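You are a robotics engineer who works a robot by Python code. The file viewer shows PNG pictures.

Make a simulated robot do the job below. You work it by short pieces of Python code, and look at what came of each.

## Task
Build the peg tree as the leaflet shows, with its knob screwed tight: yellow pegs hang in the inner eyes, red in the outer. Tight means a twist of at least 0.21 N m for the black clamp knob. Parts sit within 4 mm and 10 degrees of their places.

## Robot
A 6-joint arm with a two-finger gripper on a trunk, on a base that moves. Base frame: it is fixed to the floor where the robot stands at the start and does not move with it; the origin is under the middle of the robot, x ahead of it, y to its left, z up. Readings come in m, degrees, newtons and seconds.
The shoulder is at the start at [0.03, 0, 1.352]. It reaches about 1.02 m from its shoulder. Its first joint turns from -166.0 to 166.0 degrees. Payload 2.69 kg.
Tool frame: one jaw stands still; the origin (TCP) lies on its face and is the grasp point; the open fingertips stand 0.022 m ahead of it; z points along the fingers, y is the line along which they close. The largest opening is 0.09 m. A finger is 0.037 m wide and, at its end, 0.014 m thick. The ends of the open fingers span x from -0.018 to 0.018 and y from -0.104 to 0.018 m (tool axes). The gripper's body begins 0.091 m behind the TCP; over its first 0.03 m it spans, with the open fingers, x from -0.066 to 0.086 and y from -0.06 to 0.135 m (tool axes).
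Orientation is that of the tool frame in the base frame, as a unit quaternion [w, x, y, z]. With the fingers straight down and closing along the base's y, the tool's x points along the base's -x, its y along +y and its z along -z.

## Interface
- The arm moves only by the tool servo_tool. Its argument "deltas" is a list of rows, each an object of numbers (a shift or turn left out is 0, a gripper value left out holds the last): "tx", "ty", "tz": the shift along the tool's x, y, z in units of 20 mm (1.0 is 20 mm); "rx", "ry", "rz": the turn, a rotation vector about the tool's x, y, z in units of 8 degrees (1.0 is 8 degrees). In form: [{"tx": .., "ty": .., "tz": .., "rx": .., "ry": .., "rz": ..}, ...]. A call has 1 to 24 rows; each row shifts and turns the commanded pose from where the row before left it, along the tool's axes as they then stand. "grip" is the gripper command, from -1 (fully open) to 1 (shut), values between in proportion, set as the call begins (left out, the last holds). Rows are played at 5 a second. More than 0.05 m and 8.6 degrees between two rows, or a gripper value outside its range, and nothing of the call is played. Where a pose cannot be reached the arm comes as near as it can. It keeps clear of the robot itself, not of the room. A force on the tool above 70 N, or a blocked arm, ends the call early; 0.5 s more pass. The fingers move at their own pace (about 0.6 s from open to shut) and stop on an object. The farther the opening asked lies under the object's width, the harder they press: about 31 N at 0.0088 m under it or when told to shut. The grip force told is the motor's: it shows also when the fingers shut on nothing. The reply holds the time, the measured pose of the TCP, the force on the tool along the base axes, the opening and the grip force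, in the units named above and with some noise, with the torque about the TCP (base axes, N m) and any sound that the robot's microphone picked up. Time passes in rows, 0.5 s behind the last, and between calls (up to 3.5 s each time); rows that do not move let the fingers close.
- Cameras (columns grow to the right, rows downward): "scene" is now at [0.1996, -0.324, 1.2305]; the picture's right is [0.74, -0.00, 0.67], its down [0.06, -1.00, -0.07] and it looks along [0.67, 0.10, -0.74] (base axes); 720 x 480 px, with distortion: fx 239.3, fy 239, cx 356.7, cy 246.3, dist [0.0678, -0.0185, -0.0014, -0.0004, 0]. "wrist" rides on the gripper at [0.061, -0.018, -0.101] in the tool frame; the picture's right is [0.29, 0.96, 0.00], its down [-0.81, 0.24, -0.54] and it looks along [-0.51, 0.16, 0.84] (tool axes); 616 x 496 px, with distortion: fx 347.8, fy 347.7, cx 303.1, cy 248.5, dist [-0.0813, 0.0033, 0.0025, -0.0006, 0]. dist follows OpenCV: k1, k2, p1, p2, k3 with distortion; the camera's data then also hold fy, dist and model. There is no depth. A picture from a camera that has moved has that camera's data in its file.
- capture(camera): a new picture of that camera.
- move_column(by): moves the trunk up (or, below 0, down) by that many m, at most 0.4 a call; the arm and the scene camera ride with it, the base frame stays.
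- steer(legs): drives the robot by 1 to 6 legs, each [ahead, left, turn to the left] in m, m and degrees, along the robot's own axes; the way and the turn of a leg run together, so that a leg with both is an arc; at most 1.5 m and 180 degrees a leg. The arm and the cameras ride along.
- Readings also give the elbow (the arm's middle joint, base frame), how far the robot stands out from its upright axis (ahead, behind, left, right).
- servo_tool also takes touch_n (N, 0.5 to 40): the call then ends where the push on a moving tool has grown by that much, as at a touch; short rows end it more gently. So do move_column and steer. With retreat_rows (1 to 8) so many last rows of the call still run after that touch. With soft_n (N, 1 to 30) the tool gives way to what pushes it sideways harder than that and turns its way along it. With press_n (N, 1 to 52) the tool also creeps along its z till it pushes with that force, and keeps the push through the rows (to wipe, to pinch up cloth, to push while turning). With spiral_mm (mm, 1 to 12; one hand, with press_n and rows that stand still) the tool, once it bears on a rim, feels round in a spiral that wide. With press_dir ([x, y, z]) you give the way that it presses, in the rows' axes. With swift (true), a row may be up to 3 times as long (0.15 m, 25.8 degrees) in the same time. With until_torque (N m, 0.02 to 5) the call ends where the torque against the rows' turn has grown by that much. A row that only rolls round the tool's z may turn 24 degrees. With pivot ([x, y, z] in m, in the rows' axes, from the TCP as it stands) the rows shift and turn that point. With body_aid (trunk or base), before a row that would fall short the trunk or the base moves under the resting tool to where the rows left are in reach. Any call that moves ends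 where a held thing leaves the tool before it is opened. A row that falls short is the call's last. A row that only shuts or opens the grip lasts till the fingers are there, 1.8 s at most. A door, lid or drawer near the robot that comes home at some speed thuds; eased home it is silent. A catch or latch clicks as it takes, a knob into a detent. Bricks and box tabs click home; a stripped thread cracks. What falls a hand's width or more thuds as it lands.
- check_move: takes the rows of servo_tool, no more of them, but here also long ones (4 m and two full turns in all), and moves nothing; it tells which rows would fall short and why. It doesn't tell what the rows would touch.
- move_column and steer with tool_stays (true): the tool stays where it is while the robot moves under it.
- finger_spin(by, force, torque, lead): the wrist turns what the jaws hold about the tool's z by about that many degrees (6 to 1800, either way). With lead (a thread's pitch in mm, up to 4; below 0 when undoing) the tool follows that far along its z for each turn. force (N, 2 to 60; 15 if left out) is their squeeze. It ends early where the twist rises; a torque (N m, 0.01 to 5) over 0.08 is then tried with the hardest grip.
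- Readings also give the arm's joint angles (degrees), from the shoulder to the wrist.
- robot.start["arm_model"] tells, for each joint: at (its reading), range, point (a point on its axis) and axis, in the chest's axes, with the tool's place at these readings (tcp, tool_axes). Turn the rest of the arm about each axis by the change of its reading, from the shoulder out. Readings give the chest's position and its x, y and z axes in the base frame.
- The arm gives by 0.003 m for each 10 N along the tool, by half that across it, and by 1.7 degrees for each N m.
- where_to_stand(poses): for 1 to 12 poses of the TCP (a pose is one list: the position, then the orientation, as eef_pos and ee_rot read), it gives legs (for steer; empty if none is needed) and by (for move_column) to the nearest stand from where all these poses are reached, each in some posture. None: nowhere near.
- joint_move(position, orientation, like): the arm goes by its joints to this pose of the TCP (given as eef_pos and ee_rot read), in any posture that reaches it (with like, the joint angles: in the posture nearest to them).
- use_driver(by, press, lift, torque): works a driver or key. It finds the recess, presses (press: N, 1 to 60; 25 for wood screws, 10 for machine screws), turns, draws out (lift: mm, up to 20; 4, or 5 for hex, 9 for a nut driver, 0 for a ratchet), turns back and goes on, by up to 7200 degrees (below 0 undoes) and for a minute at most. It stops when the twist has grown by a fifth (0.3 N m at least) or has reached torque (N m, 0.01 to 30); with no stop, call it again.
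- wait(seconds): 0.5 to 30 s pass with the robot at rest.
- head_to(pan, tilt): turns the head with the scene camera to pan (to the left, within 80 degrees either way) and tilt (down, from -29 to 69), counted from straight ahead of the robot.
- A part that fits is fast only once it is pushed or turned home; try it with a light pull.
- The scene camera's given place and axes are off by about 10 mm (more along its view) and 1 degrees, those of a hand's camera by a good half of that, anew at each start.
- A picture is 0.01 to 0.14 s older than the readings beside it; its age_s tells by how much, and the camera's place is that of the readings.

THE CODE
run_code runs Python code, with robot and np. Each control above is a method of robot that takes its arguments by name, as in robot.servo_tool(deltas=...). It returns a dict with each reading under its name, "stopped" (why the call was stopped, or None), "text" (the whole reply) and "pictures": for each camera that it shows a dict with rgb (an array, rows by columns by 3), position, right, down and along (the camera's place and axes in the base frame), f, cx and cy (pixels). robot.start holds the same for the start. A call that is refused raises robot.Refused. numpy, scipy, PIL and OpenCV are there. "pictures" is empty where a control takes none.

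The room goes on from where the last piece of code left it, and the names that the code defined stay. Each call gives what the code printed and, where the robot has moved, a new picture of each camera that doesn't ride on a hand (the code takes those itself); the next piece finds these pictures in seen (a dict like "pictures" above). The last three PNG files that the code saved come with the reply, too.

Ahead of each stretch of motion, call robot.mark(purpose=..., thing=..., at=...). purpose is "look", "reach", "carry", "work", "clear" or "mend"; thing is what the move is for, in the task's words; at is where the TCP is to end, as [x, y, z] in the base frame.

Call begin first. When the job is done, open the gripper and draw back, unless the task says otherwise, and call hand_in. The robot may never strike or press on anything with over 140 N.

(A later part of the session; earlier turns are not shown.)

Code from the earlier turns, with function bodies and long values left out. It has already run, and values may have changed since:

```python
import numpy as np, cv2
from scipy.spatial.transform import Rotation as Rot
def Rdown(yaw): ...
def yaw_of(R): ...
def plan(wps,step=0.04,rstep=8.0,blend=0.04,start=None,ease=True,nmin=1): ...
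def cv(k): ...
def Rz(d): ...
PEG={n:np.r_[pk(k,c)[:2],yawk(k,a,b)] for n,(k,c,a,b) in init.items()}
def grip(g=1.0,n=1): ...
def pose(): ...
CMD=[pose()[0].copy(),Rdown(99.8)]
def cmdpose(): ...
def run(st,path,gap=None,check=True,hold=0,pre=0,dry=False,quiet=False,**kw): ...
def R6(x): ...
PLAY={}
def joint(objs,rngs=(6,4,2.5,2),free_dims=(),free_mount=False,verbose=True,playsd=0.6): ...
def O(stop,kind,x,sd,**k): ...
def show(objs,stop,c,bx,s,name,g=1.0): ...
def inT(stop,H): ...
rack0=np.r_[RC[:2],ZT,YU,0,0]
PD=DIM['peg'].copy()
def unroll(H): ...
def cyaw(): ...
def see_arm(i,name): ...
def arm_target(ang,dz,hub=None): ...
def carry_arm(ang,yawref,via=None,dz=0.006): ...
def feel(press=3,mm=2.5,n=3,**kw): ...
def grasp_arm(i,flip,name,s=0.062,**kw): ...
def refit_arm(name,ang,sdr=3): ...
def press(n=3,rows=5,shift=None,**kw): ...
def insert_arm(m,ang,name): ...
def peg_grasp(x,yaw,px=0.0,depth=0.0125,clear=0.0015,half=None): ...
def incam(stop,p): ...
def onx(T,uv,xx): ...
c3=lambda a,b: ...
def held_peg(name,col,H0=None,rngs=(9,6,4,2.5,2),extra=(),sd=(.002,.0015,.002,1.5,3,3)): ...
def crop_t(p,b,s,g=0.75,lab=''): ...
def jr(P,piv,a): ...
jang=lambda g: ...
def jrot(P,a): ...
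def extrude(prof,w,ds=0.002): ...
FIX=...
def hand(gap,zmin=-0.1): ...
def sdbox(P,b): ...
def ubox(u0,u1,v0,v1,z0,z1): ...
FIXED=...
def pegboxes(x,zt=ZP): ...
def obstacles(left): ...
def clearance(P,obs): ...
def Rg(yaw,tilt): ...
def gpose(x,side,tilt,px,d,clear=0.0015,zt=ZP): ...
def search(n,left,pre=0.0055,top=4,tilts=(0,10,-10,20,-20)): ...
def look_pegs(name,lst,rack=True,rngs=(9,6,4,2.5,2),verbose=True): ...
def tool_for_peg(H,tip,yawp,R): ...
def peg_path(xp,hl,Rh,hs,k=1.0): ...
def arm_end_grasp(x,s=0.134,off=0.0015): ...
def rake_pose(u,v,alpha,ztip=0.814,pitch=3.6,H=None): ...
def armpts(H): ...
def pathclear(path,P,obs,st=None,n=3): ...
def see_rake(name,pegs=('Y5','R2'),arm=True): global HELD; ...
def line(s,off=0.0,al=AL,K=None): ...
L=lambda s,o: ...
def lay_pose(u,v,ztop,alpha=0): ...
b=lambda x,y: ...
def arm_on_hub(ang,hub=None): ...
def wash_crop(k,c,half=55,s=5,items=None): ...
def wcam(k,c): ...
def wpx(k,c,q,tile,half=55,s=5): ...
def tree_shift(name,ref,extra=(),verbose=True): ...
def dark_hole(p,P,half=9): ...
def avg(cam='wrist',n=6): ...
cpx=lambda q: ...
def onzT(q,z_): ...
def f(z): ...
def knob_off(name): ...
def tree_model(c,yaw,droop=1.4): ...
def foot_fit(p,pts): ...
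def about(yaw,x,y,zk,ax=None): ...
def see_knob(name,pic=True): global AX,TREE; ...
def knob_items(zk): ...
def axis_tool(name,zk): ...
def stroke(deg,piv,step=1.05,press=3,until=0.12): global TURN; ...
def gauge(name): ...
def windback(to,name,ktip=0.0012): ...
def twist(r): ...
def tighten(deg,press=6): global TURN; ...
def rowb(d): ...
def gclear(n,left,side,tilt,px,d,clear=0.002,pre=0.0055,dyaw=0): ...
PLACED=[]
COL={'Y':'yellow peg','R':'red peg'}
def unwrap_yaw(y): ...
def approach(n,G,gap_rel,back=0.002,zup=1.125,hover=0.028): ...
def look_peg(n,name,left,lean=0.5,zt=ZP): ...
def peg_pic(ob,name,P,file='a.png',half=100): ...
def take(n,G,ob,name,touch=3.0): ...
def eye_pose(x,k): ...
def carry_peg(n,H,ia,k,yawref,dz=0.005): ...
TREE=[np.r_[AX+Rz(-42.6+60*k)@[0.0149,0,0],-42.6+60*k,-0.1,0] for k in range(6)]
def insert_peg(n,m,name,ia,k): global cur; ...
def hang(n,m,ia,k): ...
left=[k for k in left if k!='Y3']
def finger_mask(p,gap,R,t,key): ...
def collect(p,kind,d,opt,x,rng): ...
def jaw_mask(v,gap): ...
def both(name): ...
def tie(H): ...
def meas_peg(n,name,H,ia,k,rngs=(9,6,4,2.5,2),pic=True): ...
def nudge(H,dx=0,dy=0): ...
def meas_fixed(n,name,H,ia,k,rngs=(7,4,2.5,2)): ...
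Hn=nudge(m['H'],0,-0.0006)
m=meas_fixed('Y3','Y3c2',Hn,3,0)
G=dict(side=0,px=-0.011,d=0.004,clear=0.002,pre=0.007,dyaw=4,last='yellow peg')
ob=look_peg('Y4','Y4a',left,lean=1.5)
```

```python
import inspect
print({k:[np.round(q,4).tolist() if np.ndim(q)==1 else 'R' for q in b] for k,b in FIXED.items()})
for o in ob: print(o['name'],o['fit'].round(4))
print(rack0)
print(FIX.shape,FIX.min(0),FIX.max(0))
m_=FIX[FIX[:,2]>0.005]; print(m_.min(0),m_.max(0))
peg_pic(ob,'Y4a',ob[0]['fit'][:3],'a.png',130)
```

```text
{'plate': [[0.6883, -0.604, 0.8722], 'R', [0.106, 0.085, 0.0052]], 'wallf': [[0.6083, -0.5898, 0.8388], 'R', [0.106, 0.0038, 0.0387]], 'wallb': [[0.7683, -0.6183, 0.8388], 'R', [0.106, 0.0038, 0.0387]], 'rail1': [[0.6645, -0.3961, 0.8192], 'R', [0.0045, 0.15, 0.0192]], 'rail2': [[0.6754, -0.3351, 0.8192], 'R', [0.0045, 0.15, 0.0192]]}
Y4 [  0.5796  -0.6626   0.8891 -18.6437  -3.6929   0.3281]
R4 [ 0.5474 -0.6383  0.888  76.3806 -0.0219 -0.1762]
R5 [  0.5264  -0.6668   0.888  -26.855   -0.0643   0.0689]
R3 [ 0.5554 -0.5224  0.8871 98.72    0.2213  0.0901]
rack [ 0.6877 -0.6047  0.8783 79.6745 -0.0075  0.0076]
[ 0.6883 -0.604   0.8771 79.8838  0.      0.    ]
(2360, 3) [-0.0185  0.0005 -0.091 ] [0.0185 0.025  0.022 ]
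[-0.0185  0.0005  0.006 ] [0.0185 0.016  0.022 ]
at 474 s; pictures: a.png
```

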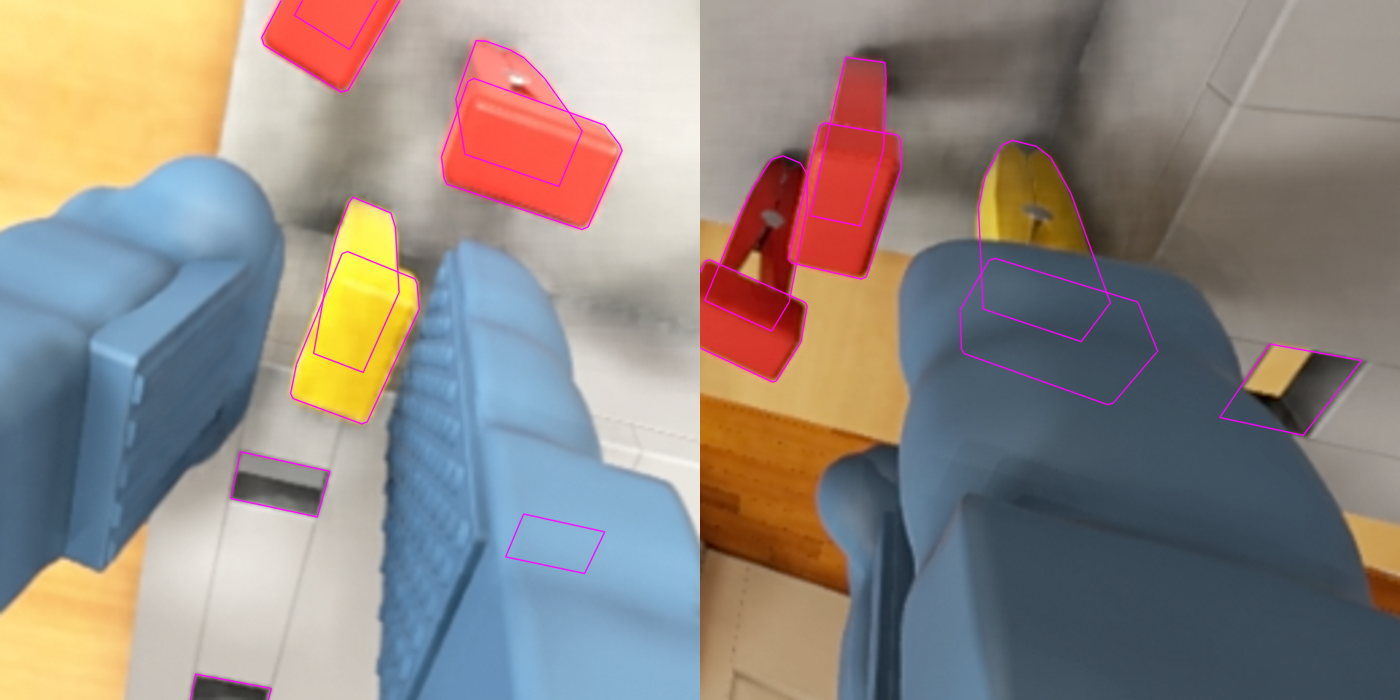

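```python
fit={o['name']:o['fit'] for o in ob}
rk=fit['rack']; Rr=Rz(rk[3])
plate=(np.r_[rk[:2],rk[2]-0.0052],Rr,np.array([0.106,0.085,0.0052]))
print(FIXED['plate'][1],Rr)
obsY=[('plate',plate)]+[(k,b) for k in ('R4','R5') for b in pegboxes(fit[k][[0,1,3]],fit[k][2])]
xp=fit['Y4']
own=[('Y4',(xp[:3]+R6(xp)@[0,0,-PD[2]/2],R6(xp),np.array([PD[0],PD[1],PD[2]/2])))]
res=[]
for dyaw in (0,2,3,4,5,6,7,8):
  for px in np.arange(-0.014,-0.006,0.0005):
    for clear in (0.002,0.0025,0.003):
        t,R,wd=gpose(xp[[0,1,3]]+[0,0,dyaw],0,0,px,0.004,clear,zt=xp[2]); Hh=hand(0.0209,-0.03); cc={}
        for dz in (0,0.006,0.012):
            for k,v in clearance(Hh@R.T+t+[0,0,dz],obsY+own).items(): cc[k]=min(cc.get(k,1),v)
        res.append((min(cc.values()),dyaw,px,clear,{k:round(float(v)*1000,1) for k,v in cc.items()},t))
res.sort(key=lambda r:-r[0])
for r in res[:12]: print(r[1:])
print(pose()[0],yaw_of(pose()[1]))
```

```text
[[ 0.1756 -0.9845  0.    ]
 [ 0.9845  0.1756  0.    ]
 [ 0.     -0.      1.    ]] [[ 0.1792 -0.9838  0.    ]
 [ 0.9838  0.1792  0.    ]
 [ 0.      0.      1.    ]]
(5, np.float64(-0.010499999999999997), 0.003, {'plate': 1.6, 'R4': 1.2, 'R5': 6.3, 'Y4': 2.0}, array([ 0.5716, -0.6511,  0.8916]))
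(5, np.float64(-0.010499999999999997), 0.0025, {'plate': 1.6, 'R4': 1.2, 'R5': 6.5, 'Y4': 1.5}, array([ 0.5715, -0.6516,  0.8916]))
(4, np.float64(-0.010499999999999997), 0.002, {'plate': 1.2, 'R4': 1.4, 'R5': 6.1, 'Y4': 1.2}, array([ 0.5715, -0.6519,  0.8916]))
(4, np.float64(-0.010499999999999997), 0.0025, {'plate': 1.2, 'R4': 1.4, 'R5': 6.0, 'Y4': 1.7}, array([ 0.5717, -0.6514,  0.8916]))
(6, np.float64(-0.009999999999999997), 0.0025, {'plate': 1.1, 'R4': 1.3, 'R5': 7.4, 'Y4': 1.3}, array([ 0.5718, -0.6518,  0.8916]))
(4, np.float64(-0.010499999999999997), 0.003, {'plate': 1.1, 'R4': 1.4, 'R5': 5.9, 'Y4': 2.2}, array([ 0.5718, -0.6509,  0.8916]))
(6, np.float64(-0.009999999999999997), 0.003, {'plate': 1.1, 'R4': 1.3, 'R5': 7.3, 'Y4': 1.8}, array([ 0.5719, -0.6513,  0.8916]))
(3, np.float64(-0.010999999999999998), 0.003, {'plate': 1.2, 'R4': 1.1, 'R5': 5.0, 'Y4': 2.4}, array([ 0.5715, -0.6507,  0.8916]))
(5, np.float64(-0.009999999999999997), 0.0025, {'plate': 1.1, 'R4': 1.7, 'R5': 6.9, 'Y4': 1.5}, array([ 0.5719, -0.6517,  0.8916]))
(3, np.float64(-0.010999999999999998), 0.0025, {'plate': 1.3, 'R4': 1.1, 'R5': 5.1, 'Y4': 1.9}, array([ 0.5714, -0.6512,  0.8916]))
(5, np.float64(-0.009999999999999997), 0.003, {'plate': 1.1, 'R4': 1.7, 'R5': 6.8, 'Y4': 2.0}, array([ 0.5721, -0.6512,  0.8916]))
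(3, np.float64(-0.010999999999999998), 0.002, {'plate': 1.3, 'R4': 1.1, 'R5': 5.1, 'Y4': 1.4}, array([ 0.5712, -0.6516,  0.8916]))
[ 0.5731 -0.6543  0.9174] -12.059273566123782
at 474 s; pictures: none, as the robot has not moved
```

```python
G=dict(side=0,px=-0.0105,d=0.004,clear=0.0025,pre=0.007,dyaw=5,last='yellow peg')
t,R,wd=gpose(xp[[0,1,3]]+[0,0,5],0,0,G['px'],G['d'],G['clear'],zt=xp[2])
robot.mark(purpose='reach',thing='yellow peg',at=[float(v) for v in t])
t1,R1=pose(); Rn=Rot.from_rotvec(Rot.from_matrix(R@R1.T).as_rotvec()*[0.6,0.6,1]).as_matrix()@CMD[1]
tg=t1+(t-t1)*[0.8,0.8,0]+[0,0,-0.0042]
run((t1,CMD[1].copy()),[(t1+(tg-t1)*0.6,Rn),(tg,Rn)],touch_n=3.0,hold=1)
PEG['Y4']=xp[[0,1,3]].copy()
ob=look_peg('Y4','Y4b',left,lean=3,zt=0.889)
peg_pic(ob,'Y4b',ob[0]['fit'][:3],'a.png',100)
def win(ob,name):
    fit={o['name']:o['fit'] for o in ob}; rk=fit['rack']; xp=fit['Y4']
    ol=[('plate',(np.r_[rk[:2],rk[2]-0.0052],Rz(rk[3]),np.array([0.106,0.085,0.0052])))]+[(k,b) for k in ('R4','R5') for b in pegboxes(fit[k][[0,1,3]],fit[k][2])]+[('Y4',(xp[:3]+R6(xp)@[0,0,-PD[2]/2],R6(xp),np.array([PD[0],PD[1],PD[2]/2])))]
    t1,R1=pose(); Hh=hand(0.0209,-0.03); cc={}
    for z in (0.8916,0.897,0.903,0.909):
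        for k,v in clearance(Hh@R1.T+np.r_[t1[:2],z],ol).items(): cc[k]=min(cc.get(k,1),v)
    print(t1,yaw_of(R1),{k:round(float(v)*1000,1) for k,v in cc.items()})
win(ob,'Y4b')
```

```text
t475.3 [ 0.571  -0.6518  0.9128] yaw -13.4 lean [-0.    0.16] F [0.3, 0.1, 0.2] T [-0.04, -0.01, 0.0] gap 0.0209 gf 0.0 J1,6,7 [49.1, 29.5, -36.1]
   vs target [-0.8  0.3 -0.4] cam-cmd [-0.2 -1.3  0.3] [ 0.25 -0.07  0.17] eef-cmd [ 1.7 -1.4 -0.4] rows 3
   Y4 [-0.0776 -0.0973  0.8893] [-18.4  -4.1   0.6] tool [-0.0103 -0.0095  0.0235] [('w', 81, 0.29), ('s', 30, 0.39)]
   R4 [-0.0591 -0.1329  0.8874] [76.5 -0.1 -0.2] tool [0.0262 0.007  0.0255] [('w', 83, 0.27), ('s', 62, 0.17)]
   R5 [-0.0908 -0.1484  0.8874] [-27.   -0.1   0.1] tool [ 0.0399 -0.0255  0.0254] [('w', 76, 0.2), ('s', 64, 0.37)]
   R3 [ 0.056  -0.1453  0.8873] [98.1  0.3  0.2] tool [0.0451 0.1212 0.0259] [('w', 88, 0.16)]
   rack [-0.0015 -0.0007  0.8777] [79.7 -0.1  0. ] tool [-0.1025  0.072   0.0352] [('w', 326, 0.21), ('s', 59, 0.43)]
[ 0.571  -0.6518  0.9128] -13.370659671245491 {'plate': 1.9, 'R4': 0.9, 'R5': 6.2, 'Y4': 2.1}
at 475 s; pictures: scene, a.png
```

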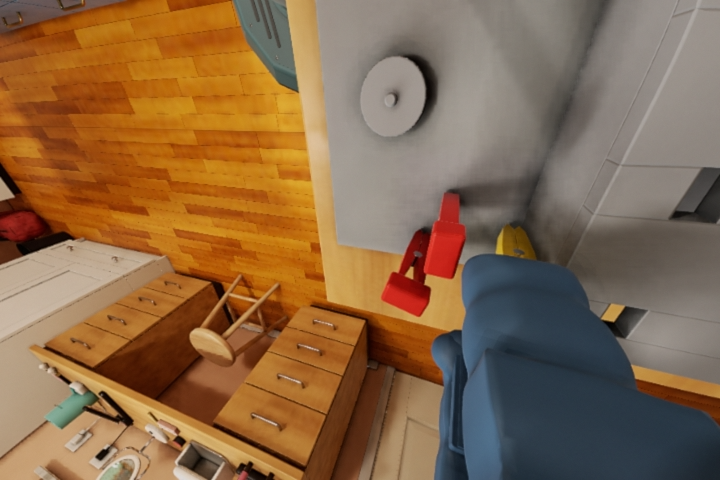

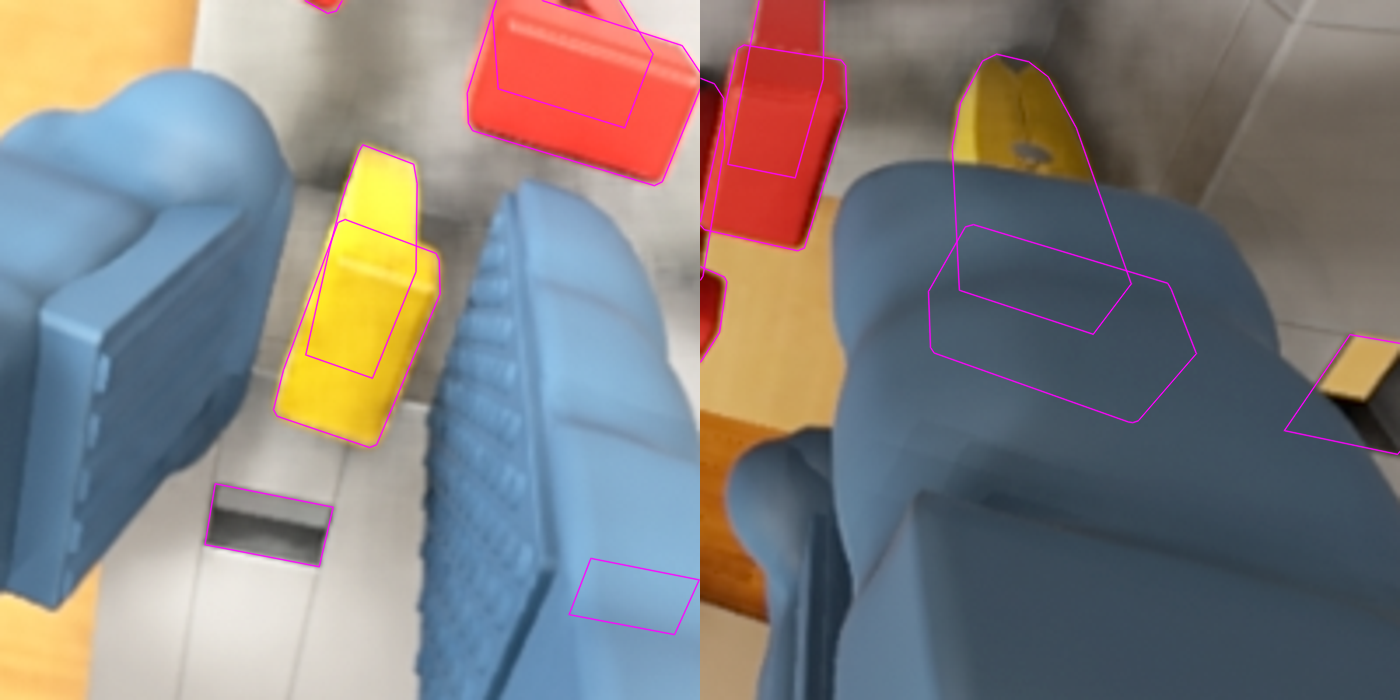

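```python
t1,R1=pose(); tg=t1+[0.0006,-0.0001,0]
r=run((t1,CMD[1].copy()),[(np.r_[tg[:2],z],CMD[1].copy()) for z in (0.9105,0.906,0.9015)],touch_n=3.0)
ob=look_peg('Y4','Y4c',left,lean=3,zt=0.889)
peg_pic(ob,'Y4c',ob[0]['fit'][:3],'a.png',100); win(ob,'Y4c')
```

```text
t476.5 [ 0.5742 -0.6503  0.8996] yaw -13.3 lean [0.03 0.08] F [0.2, -0.1, 0.2] T [0.03, 0.0, 0.0] gap 0.0209 gf 0.1 J1,6,7 [49.1, 28.5, -36.1]
   vs target [ 2.6  1.6 -1.9] cam-cmd [ 2.4  0.7 -1.6] [ 0.13 -0.09  0.19] eef-cmd [ 1.8 -0.5 -1.4] rows 3
   Y4 [-0.0753 -0.0959  0.8895] [-17.1  -4.1   0.5] tool [-0.0089 -0.0093  0.0102] [('w', 87, 0.43), ('s', 22, 0.55)]
   R4 [-0.057  -0.1313  0.8869] [76.4 -0.1 -0.2] tool [0.0275 0.0071 0.0127] [('w', 91, 0.37), ('s', 70, 0.17)]
   R5 [-0.0887 -0.1468  0.8869] [-26.9  -0.1   0.1] tool [ 0.0411 -0.0254  0.0127] [('w', 88, 0.18), ('s', 71, 0.48)]
   R3 [ 0.0573 -0.1439  0.8873] [97.9  0.2  0.1] tool [0.0464 0.1205 0.0125] [('w', 86, 0.17)]
   rack [0.0008 0.0009 0.8772] [79.7 -0.1  0.1] tool [-0.1013  0.0721  0.0225] [('w', 325, 0.23), ('s', 42, 0.58)]
[ 0.5742 -0.6503  0.8996] -13.317883156378855 {'plate': 0.7, 'R4': 2.1, 'R5': 7.4, 'Y4': 2.2}
at 476 s; pictures: scene, a.png
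```

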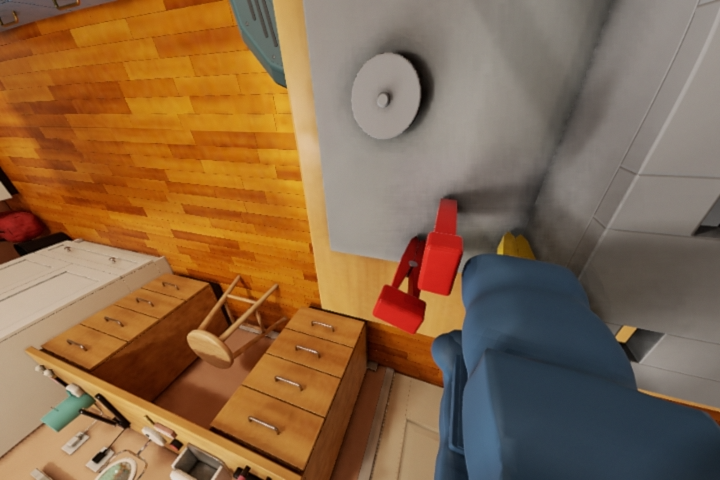

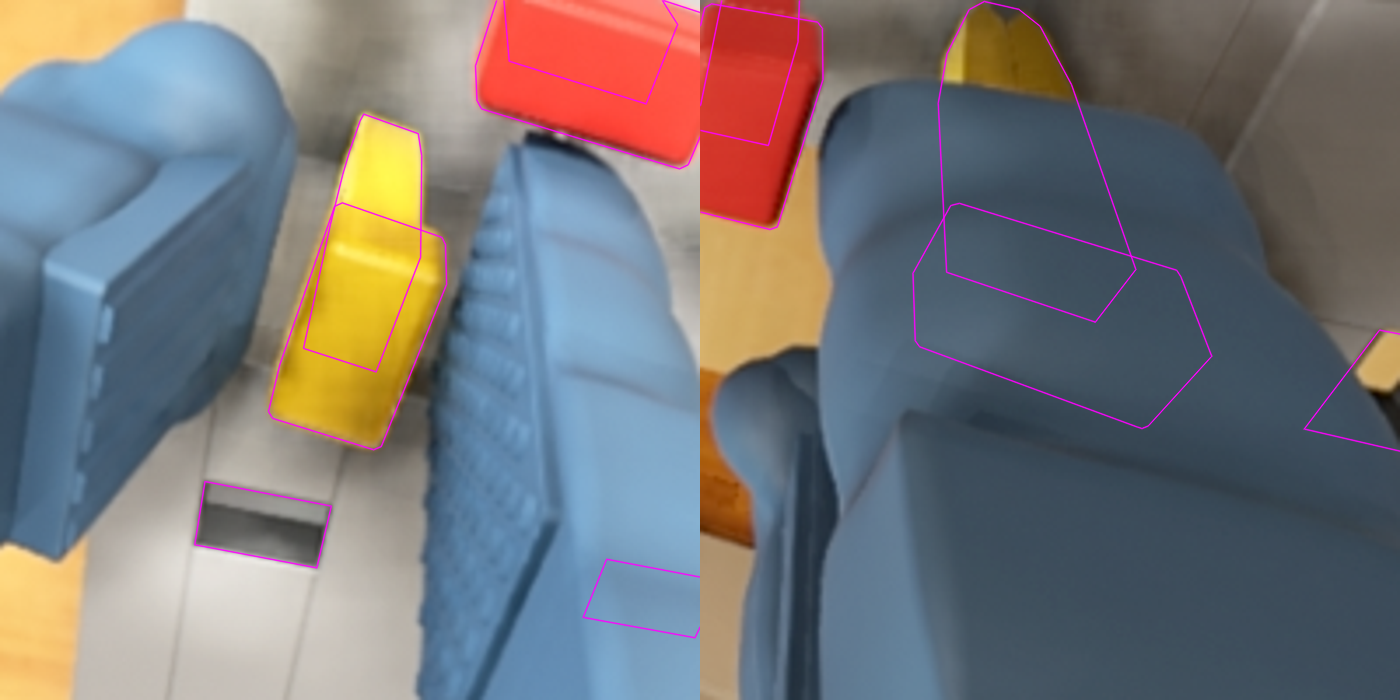

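```python
t1,R1=pose(); tg=t1+[-0.0003,0,0]
r=run((t1,CMD[1].copy()),[(tg+[0,0,-dz],CMD[1].copy()) for dz in (0.003,0.0065,0.009)],touch_n=3.0)
if not r['stopped']:
    ob=look_peg('Y4','Y4d',left,lean=3,zt=0.889)
    peg_pic(ob,'Y4d',ob[0]['fit'][:3],'a.png',100); win(ob,'Y4d')
```

```text
t477.4 [ 0.5729 -0.6501  0.8919] yaw -13.3 lean [0.09 0.1 ] F [-0.3, 0.6, 0.8] T [-0.04, 0.0, -0.02] gap 0.0209 gf 0.1 J1,6,7 [49.0, 27.7, -36.0]
   vs target [-1.   0.1  1.3] cam-cmd [0.8 0.6 0.1] [ 0.13 -0.14  0.18] eef-cmd [ 1.1  0.8 -0.9] rows 3
   Y4 [-0.0766 -0.0956  0.8892] [-17.9  -3.9   0.4] tool [-0.0106 -0.0104  0.0027] [('w', 92, 0.48), ('s', 14, 0.41)]
   R4 [-0.0584 -0.1317  0.8871] [76.6 -0.1 -0.4] tool [0.0265 0.0058 0.0048] [('w', 95, 0.48), ('s', 75, 0.26)]
   R5 [-0.0901 -0.1472  0.8875] [-26.8  -0.3   0.1] tool [ 0.0402 -0.0267  0.0043] [('w', 94, 0.17), ('s', 74, 0.46)]
   R3 [ 0.0563 -0.1443  0.8872] [98.2  0.3  0. ] tool [0.0455 0.1196 0.0049] [('w', 87, 0.17)]
   rack [-0.0007  0.0005  0.8779] [79.7 -0.1 -0. ] tool [-0.1023  0.0708  0.0143] [('w', 328, 0.22), ('s', 31, 1.9)]
[ 0.5729 -0.6501  0.8919] -13.306079873637664 {'plate': 1.6, 'R4': 1.2, 'R5': 6.2, 'Y4': 2.8}
at 477 s; pictures: scene, a.png
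```

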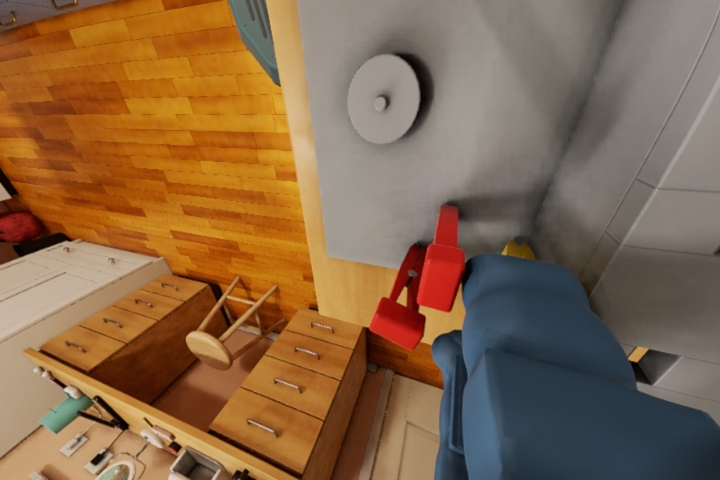

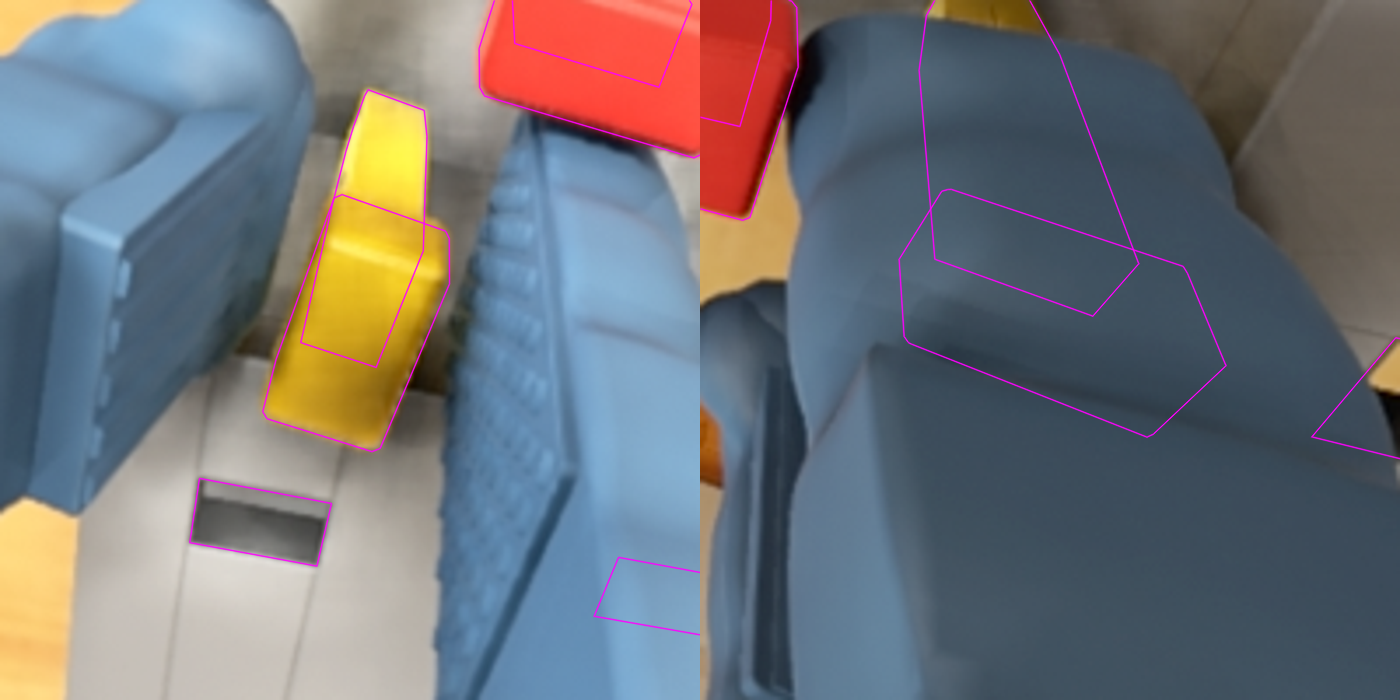

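```python
xp=ob[0]['fit']; t,R=pose()
grip(1.0)
H0=(np.array([-0.0106,0.0005-0.0068,0.0027]),R.T@R6(xp))
HP,o=held_peg('Y4e','y',H0,sd=(.002,.0007,.0015,2.5,3,3)); peg_pic(o,'Y4e',o[0]['fit'][:3]-[0,0,0.02],'b.png')
print(HP[0],np.degrees(Rot.from_matrix(HP[1]@np.diag([-1,1,-1])).as_rotvec()))
```

```text
t478.1 [ 0.5728 -0.6507  0.8918] yaw -13.4 lean [-0.06  0.1 ] F [-0.6, -1.6, 0.8] T [-0.01, -0.02, 0.0] gap 0.0128 gf 31.4 J1,6,7 [49.0, 27.8, -36.0]
    ['mean force: [-0.18, -0.16, 0.45]']
   head in tool [-0.0105 -0.006   0.0025] tip [-0.0149 -0.0062  0.0813] lean [3.22 0.13] yaw 0.84 [('w', 62, 0.34), ('s', 21, 0.48)]
[-0.0105 -0.006   0.0025] [ 0.1542 -3.2187 -0.8389]
at 478 s; pictures: scene, b.png
```

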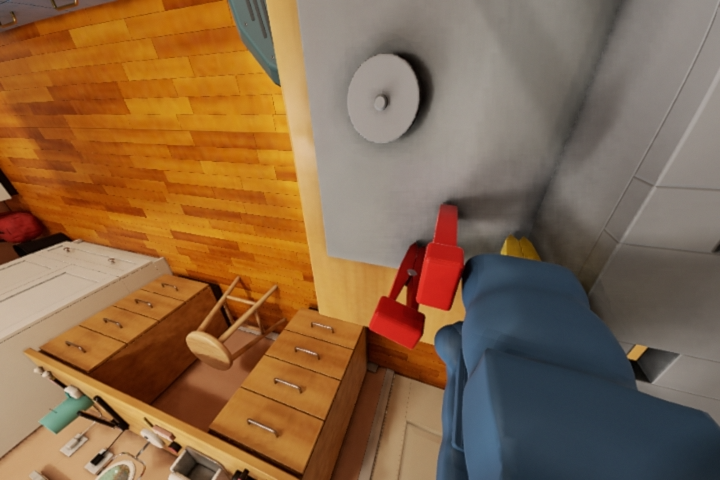

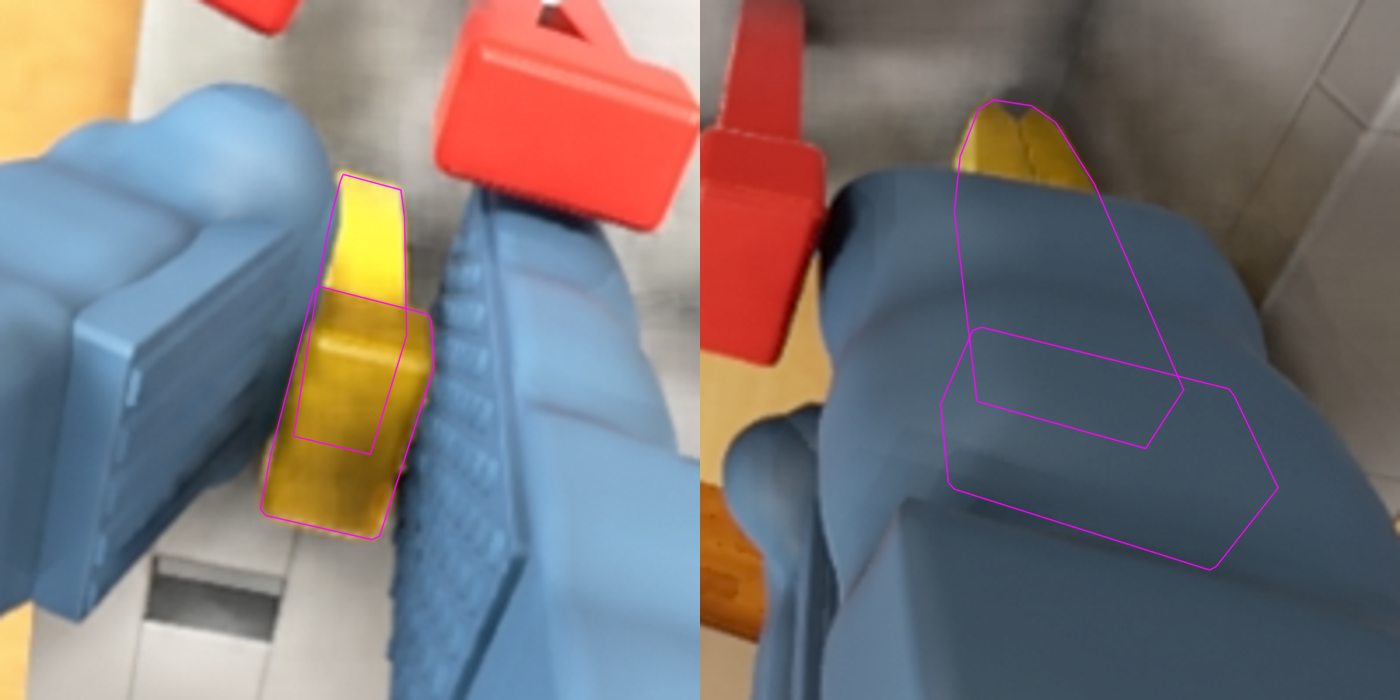

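```python
def carry_peg(n,H,ia,k,yawref,dz=0.005,slow=None,off=(0,0)):
    x=TREE[ia]; E=eye_pose(x,k); Rp=Rz(x[3]); best=None
    for f_ in (0,180):
        yw=yaw_of(Rz(x[3]+f_)@H[1].T); yw+=360*np.round((yawref-yw)/360)
        if best is None or abs(yw-yawref)<abs(best[0]-yawref): best=(yw,f_)
    yw,f_=best; Rt=Rz(x[3]+f_)@H[1].T          # the peg upright
    Rd=Rdown(yw); tipT=H[0]+H[1]@[0,0,-PD[3]]; tp=E+[0,0,dz]-Rt@tipT
    t0,R0=cmdpose(); y0=cyaw(); robot.mark(purpose='carry',thing=COL[n[0]],at=[float(v) for v in tp-[0,0,0.0565+dz]])
    far=E[1]>-0.04; zt=1.178 if far else 1.165
    first=[(t0+np.array(s),R0) for s in (slow or [])]; s0=first[-1] if first else (t0,R0); a=s0[0]; b=a[:2]+np.array(off)
    wps=[(b[0],b[1],a[2]+0.015,y0),(b[0],b[1],0.99 if not first else 1.0,y0),(0.4*t0[0]+0.6*tp[0],min(tp[1]-0.08,-0.21),zt,y0+(yw-y0)*0.7),(tp[0],tp[1],zt,yw),(*tp,yw)]
    st,path=plan(wps,0.04,8,0.02,start=s0); dR=Rot.from_matrix(Rt@Rd.T).as_rotvec(); m=len(path)
    path=[(p,Rot.from_rotvec(dR*np.clip((i-4)/(m-7),0,1)).as_matrix()@R) for i,(p,R) in enumerate(path)]
    return run((t0,R0),first+path)
left.remove('Y4')
carry_peg('Y4',HP,0,0,-42,slow=[(0.0004,0,0.003),(0.0006,0,0.009),(0.0006,0,0.016),(0.0004,0,0.024)],off=(-0.003,0.0005))
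m=meas_peg('Y4','Y4f',HP,0,0)
```

```text
t484.7 [ 0.7225 -0.0421  1.1386] yaw -43.5 lean [-2.21  2.22] F [0.4, 0.1, -0.1] T [0.01, 0.01, 0.02] gap 0.0128 gf 30.9 J1,6,7 [-19.3, 55.9, 60.8]
   vs target [-0.2 -0.6  0.3] cam-cmd [-0.2 -0.6  0.3] [-0.09 -0.03 -0.06] eef-cmd [-0.  -0.1 -0. ] rows 25
   tip-eye (radial,side,up) mm [ 0.48 -0.76  4.59] turn [ 0.32  0.38 -0.93] peg [('w', 63, 0.44), ('s', 25, 0.59)] arm [('w', 121, 0.51), ('s', 295, 0.3)] arm moved [-0.3  0.6  0.4] [ 0.1 -0.5  0.1] head [-0.0105 -0.0062  0.0022] [ 2.8 -0.2]
at 485 s; pictures: scene, a.png
```

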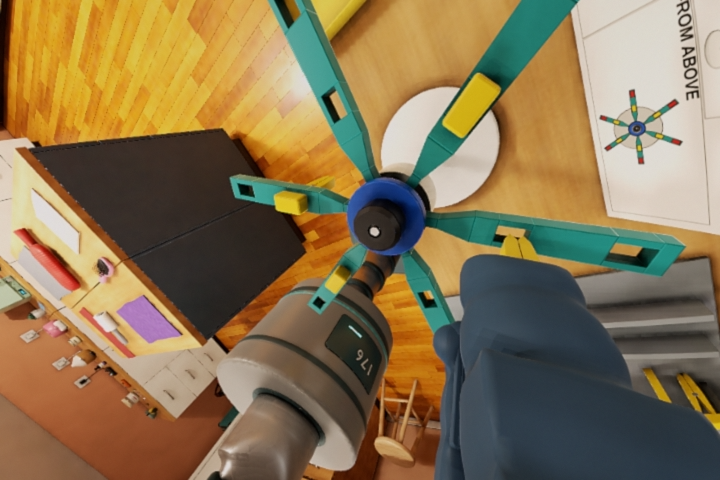

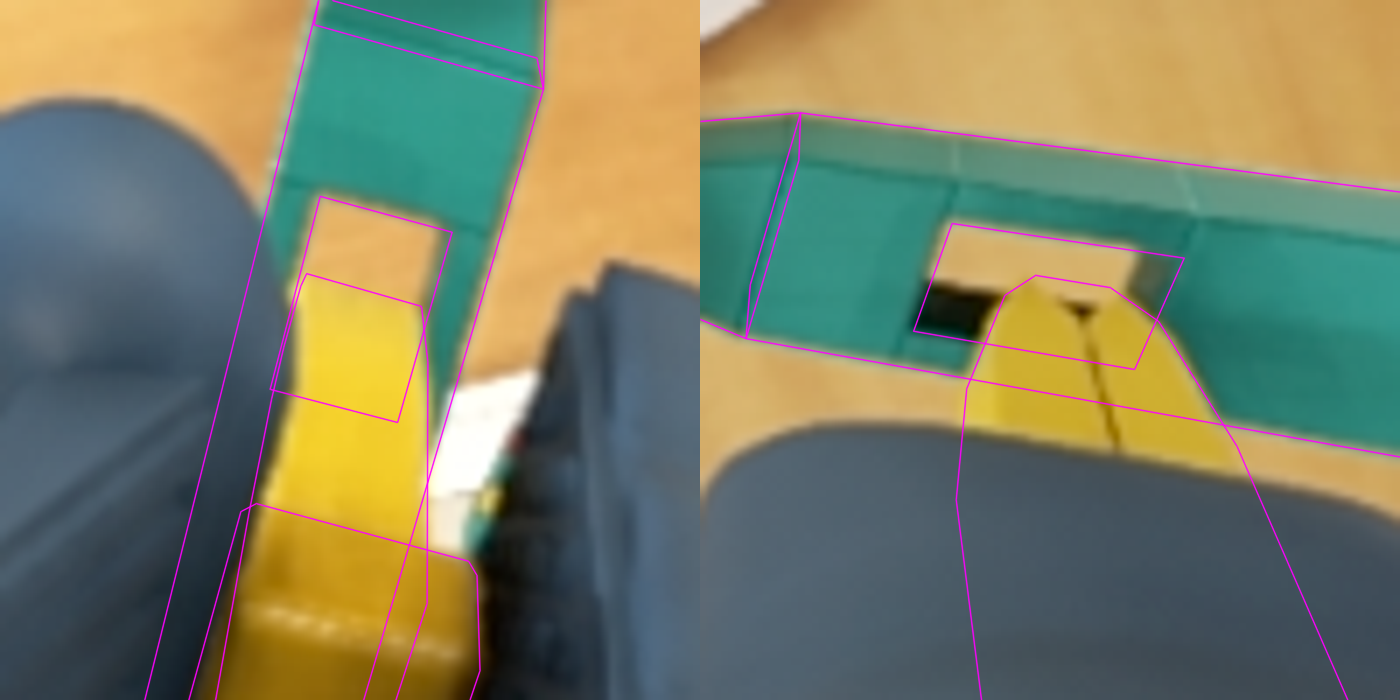

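```python
m,got,depth=hang('Y4',m,0,0)
print(gclear('Y5',left,180,0,-0.015,0.0045,0.0025,0.007), gclear('Y5',left,180,0,-0.012,0.0045,0.0025,0.007))
search('Y5',left);
```

```text
t488.3 [ 0.7231 -0.0414  1.0765] yaw -43.1 lean [-2.29  2.15] F [0.3, 0.5, -0.6] T [0.0, 0.0, -0.02] gap 0.0128 gf 30.5 J1,6,7 [-19.4, 48.3, 59.9]
   vs target [ 0.7 -0.6 -0.2] cam-cmd [ 0.6 -1.  -0. ] [ 0.21  0.08 -0.31] eef-cmd [ 0.9 -0.6 -0.7] rows 16
   in by mm 57.5 of 57.2
{'Y6': 4.2} {'Y6': 1.2}
   Y5 yaw -93 side,tilt,px,d (180, 0, -0.011, 0.005) {'Y6': np.float64(0.2)}
   Y5 yaw 177 side,tilt,px,d (90, 0, -0.004, 0.005) {'plate': np.float64(-0.8), 'Y6': np.float64(-0.6)}
   Y5 yaw -3 side,tilt,px,d (270, 0, 0, 0.0035) {'plate': np.float64(-2.0), 'Y6': np.float64(0.9)}
   Y5 yaw 87 side,tilt,px,d (0, 0, 0.011, 0.005) {'Y6': np.float64(-2.8)}
at 488 s; pictures: scene
```

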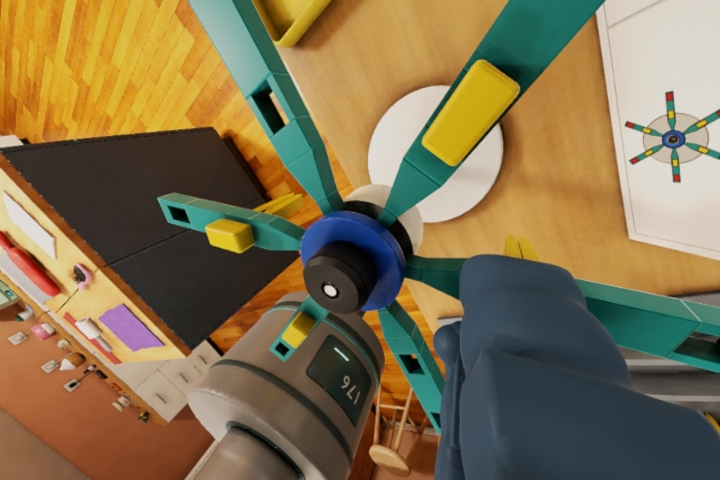

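```python
PLACED.append(('Y4',0,0))
G=dict(side=180,px=-0.014,d=0.0045,clear=0.0025,pre=0.007,last='yellow peg')
approach('Y5',G,gap_rel=0.0206,hover=0.028)
ob=look_peg('Y5','Y5a',left); peg_pic(ob,'Y5a',ob[0]['fit'][:3],'a.png',120)
```

```text
t493.4 [ 0.7458 -0.4618  0.9158] yaw -93.1 lean [0.04 0.08] F [-0.5, -0.3, -1.1] T [-0.01, -0.02, 0.03] gap 0.0208 gf 0.0 J1,6,7 [23.0, 33.5, 69.9]
   vs target [-1.2  1.  -1.1] cam-cmd [-1.2  1.  -1.1] [ 0.08 -0.04  0.07] eef-cmd [ 0.   1.1 -1.8] rows 18
   Y5 [0.1328 0.0259 0.8879] [86.3 -0.  -0.4] tool [-0.0164 -0.0078  0.0279] [('w', 81, 0.38), ('s', 36, 0.39)]
   Y6 [0.1236 0.0614 0.8891] [-5.3 -0.3 -0.5] tool [-0.03    0.0264  0.0267] [('s', 144, 0.26)]
   R2 [ 0.1277 -0.1222  0.8869] [ 1.9 -0.  -0. ] tool [-0.0035 -0.1554  0.0288] [('w', 46, 0.18)]
   R3 [ 0.0561 -0.1444  0.8871] [99.  0.  0.] tool [-0.0718 -0.1862  0.0285] [('w', 12, 0.32)]
   rack [-0.0013 -0.0003  0.8778] [79.7 -0.1 -0.1] tool [-0.1464 -0.0501  0.0378] [('w', 300, 0.25), ('s', 33, 0.13)]
at 493 s; pictures: scene, a.png
```

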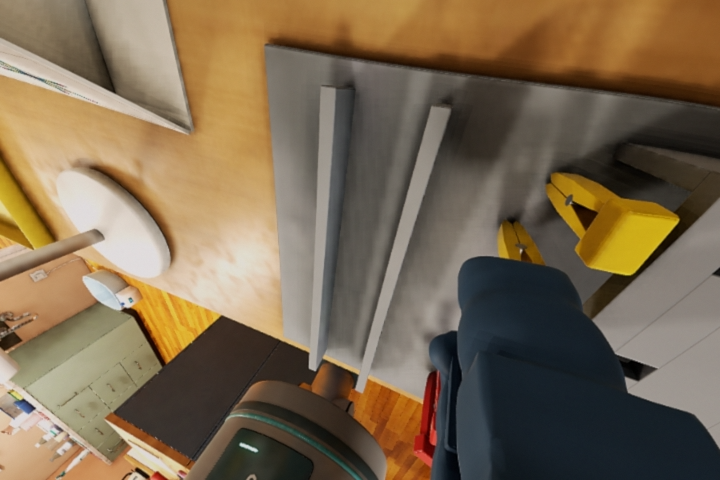

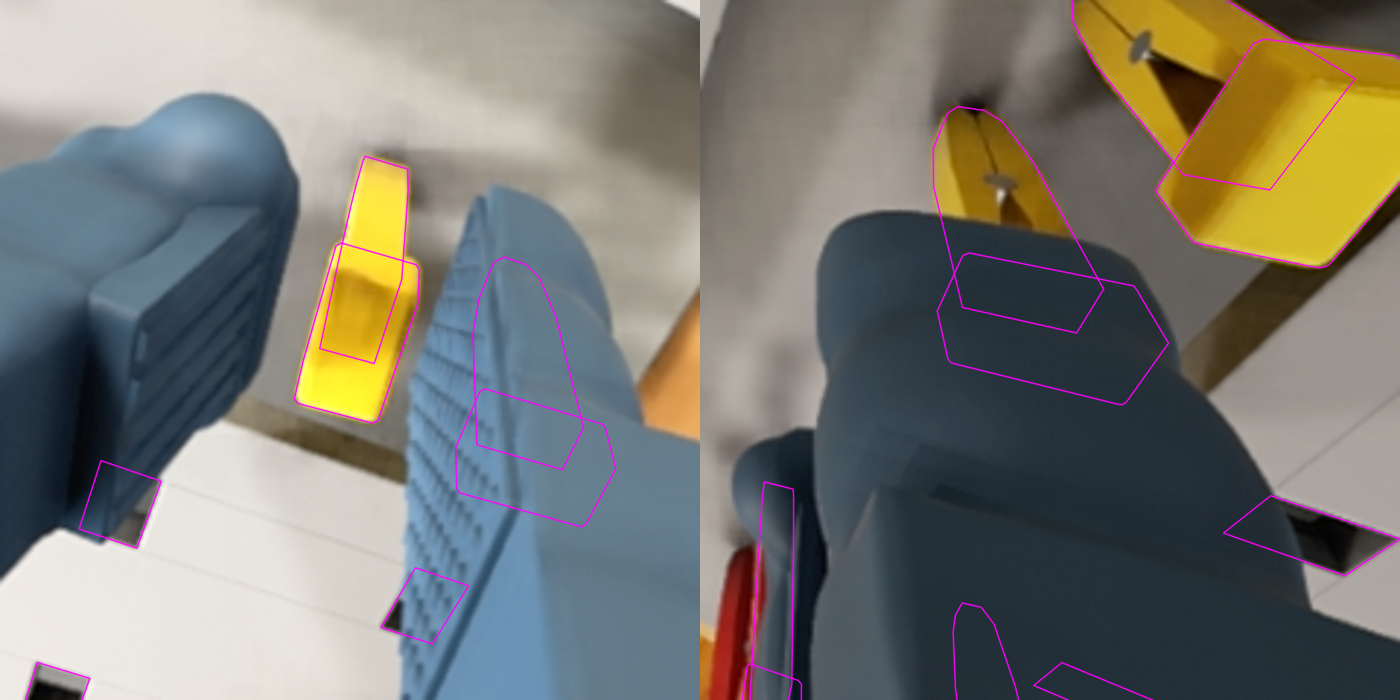

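```python
G['px']=-0.015
HP=take('Y5',G,ob,'Y5b')
```

```text
t494.9 [ 0.7483 -0.4625  0.8909] yaw -93.6 lean [-0.11  0.23] F [-0.2, 0.5, 0.2] T [0.0, 0.02, 0.0] gap 0.0208 gf 0.1 J1,6,7 [23.2, 32.0, 70.2]
   vs target [1.4 0.9 1.1] cam-cmd [0.5 1.6 0.2] [0.27 0.09 0.18] eef-cmd [ 0.4 -0.7 -0.8] rows 6
t495.5 [ 0.7484 -0.4649  0.8911] yaw -93.6 lean [-0.11  0.29] F [0.0, 0.5, -1.0] T [0.01, -0.02, -0.03] gap 0.0128 gf 30.5 J1,6,7 [23.3, 32.1, 70.0]
    ['mean force: [-0.09, 0.03, -0.27]']
   head in tool [-0.0144 -0.0067  0.0035] tip [-0.0135 -0.0088  0.0824] lean [-0.61  1.5 ] yaw -1.05 [('w', 63, 0.65), ('s', 18, 0.6)]
at 496 s; pictures: scene, b.png
```

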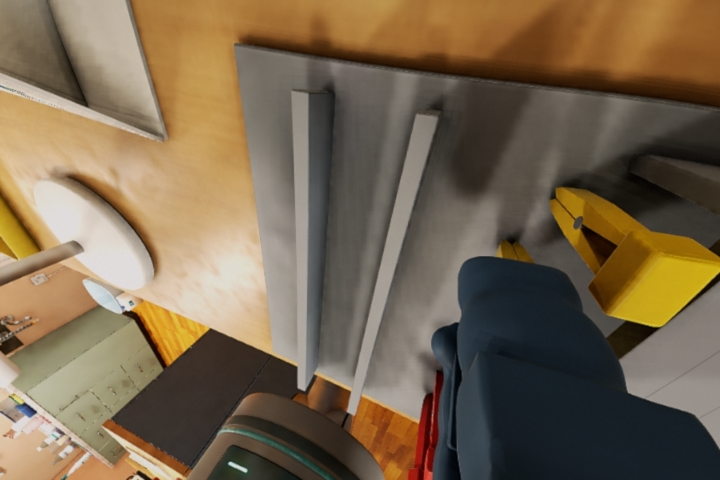

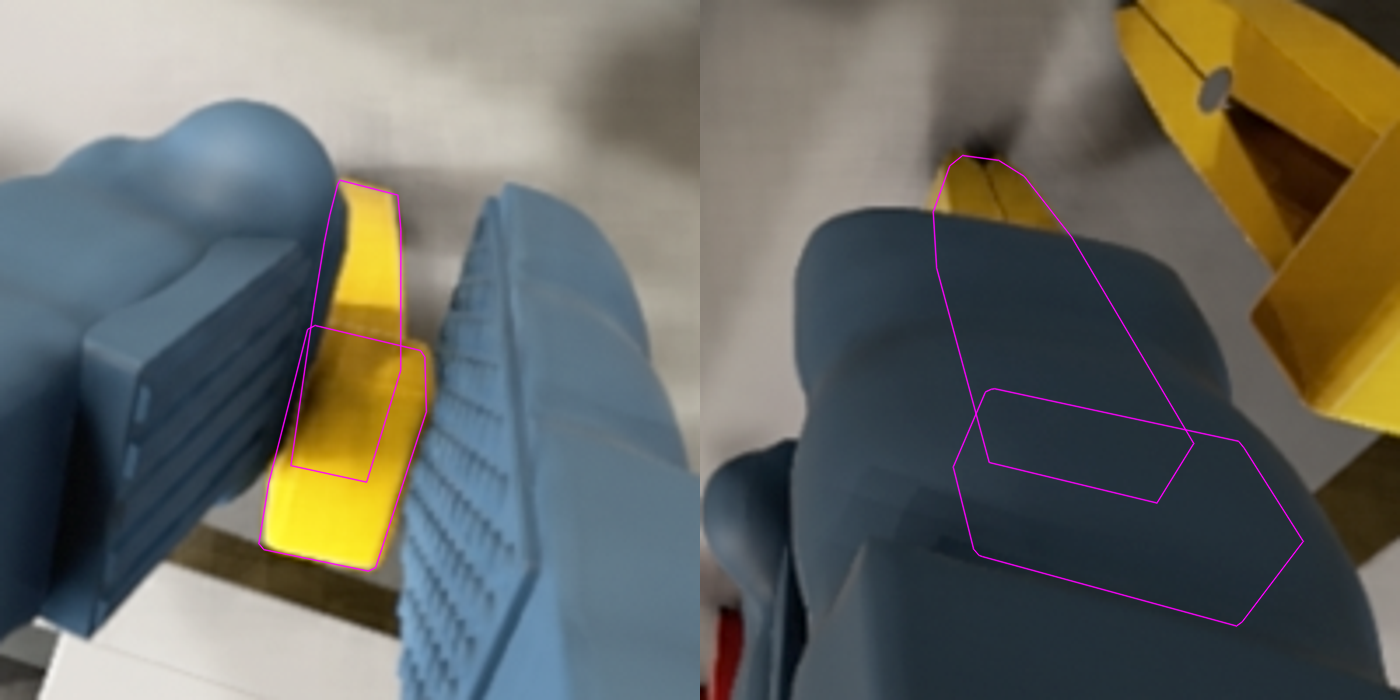

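```python
left.remove('Y5'); PEG['Y6']=ob[1]['fit'][[0,1,3]].copy()
H=(np.array([HP[0][0],-0.0062,HP[0][2]]),Rot.from_rotvec(Rot.from_matrix(HP[1]@np.diag([-1,1,-1])).as_rotvec()*[0.3,1,0.3] if HP[1][0,0]<0 else Rot.from_matrix(HP[1]@np.diag([1,-1,-1])).as_rotvec()*[0.3,1,0.3]).as_matrix()@(np.diag([-1,1,-1]) if HP[1][0,0]<0 else np.diag([1,-1,-1])))
print(HP,H); HP=H
carry_peg('Y5',HP,2,0,-102,slow=[(0,0.0003,0.005),(0,0.001,0.016)],off=(0,0.002))
m=meas_peg('Y5','Y5f',HP,2,0)
```

```text
(array([-0.0144, -0.0067,  0.0035]), array([[ 0.9998, -0.0187, -0.0106],
       [-0.0184, -0.9995,  0.0262],
       [-0.0111, -0.026 , -0.9996]])) (array([-0.0144, -0.0062,  0.0035]), array([[ 0.9999, -0.0056, -0.0108],
       [-0.0055, -1.    ,  0.0079],
       [-0.0109, -0.0078, -0.9999]]))
t501.1 [0.6943 0.0943 1.1373] yaw -103.0 lean [ 0.32 -0.71] F [0.2, 0.7, 0.4] T [-0.01, -0.03, -0.05] gap 0.0128 gf 30.6 J1,6,7 [-34.3, 57.4, 137.7]
   vs target [ 0.5  2.3 -1.4] cam-cmd [ 0.5  2.3 -1.4] [-0.   -0.02 -0.05] eef-cmd [ 1.9  1.  -2.3] rows 22
   tip-eye (radial,side,up) mm [2.01 0.3  3.82] turn [ 1.81 -0.51 -0.42] peg [('w', 61, 0.45), ('s', 21, 0.5)] arm [('w', 184, 0.28), ('s', 258, 0.29)] arm moved [-1.8  1.6  0.4] [ 0.   0.3 -0.1] head [-0.0143 -0.0062  0.0033] [-1.1  2.3]
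at 501 s; pictures: scene, a.png
```

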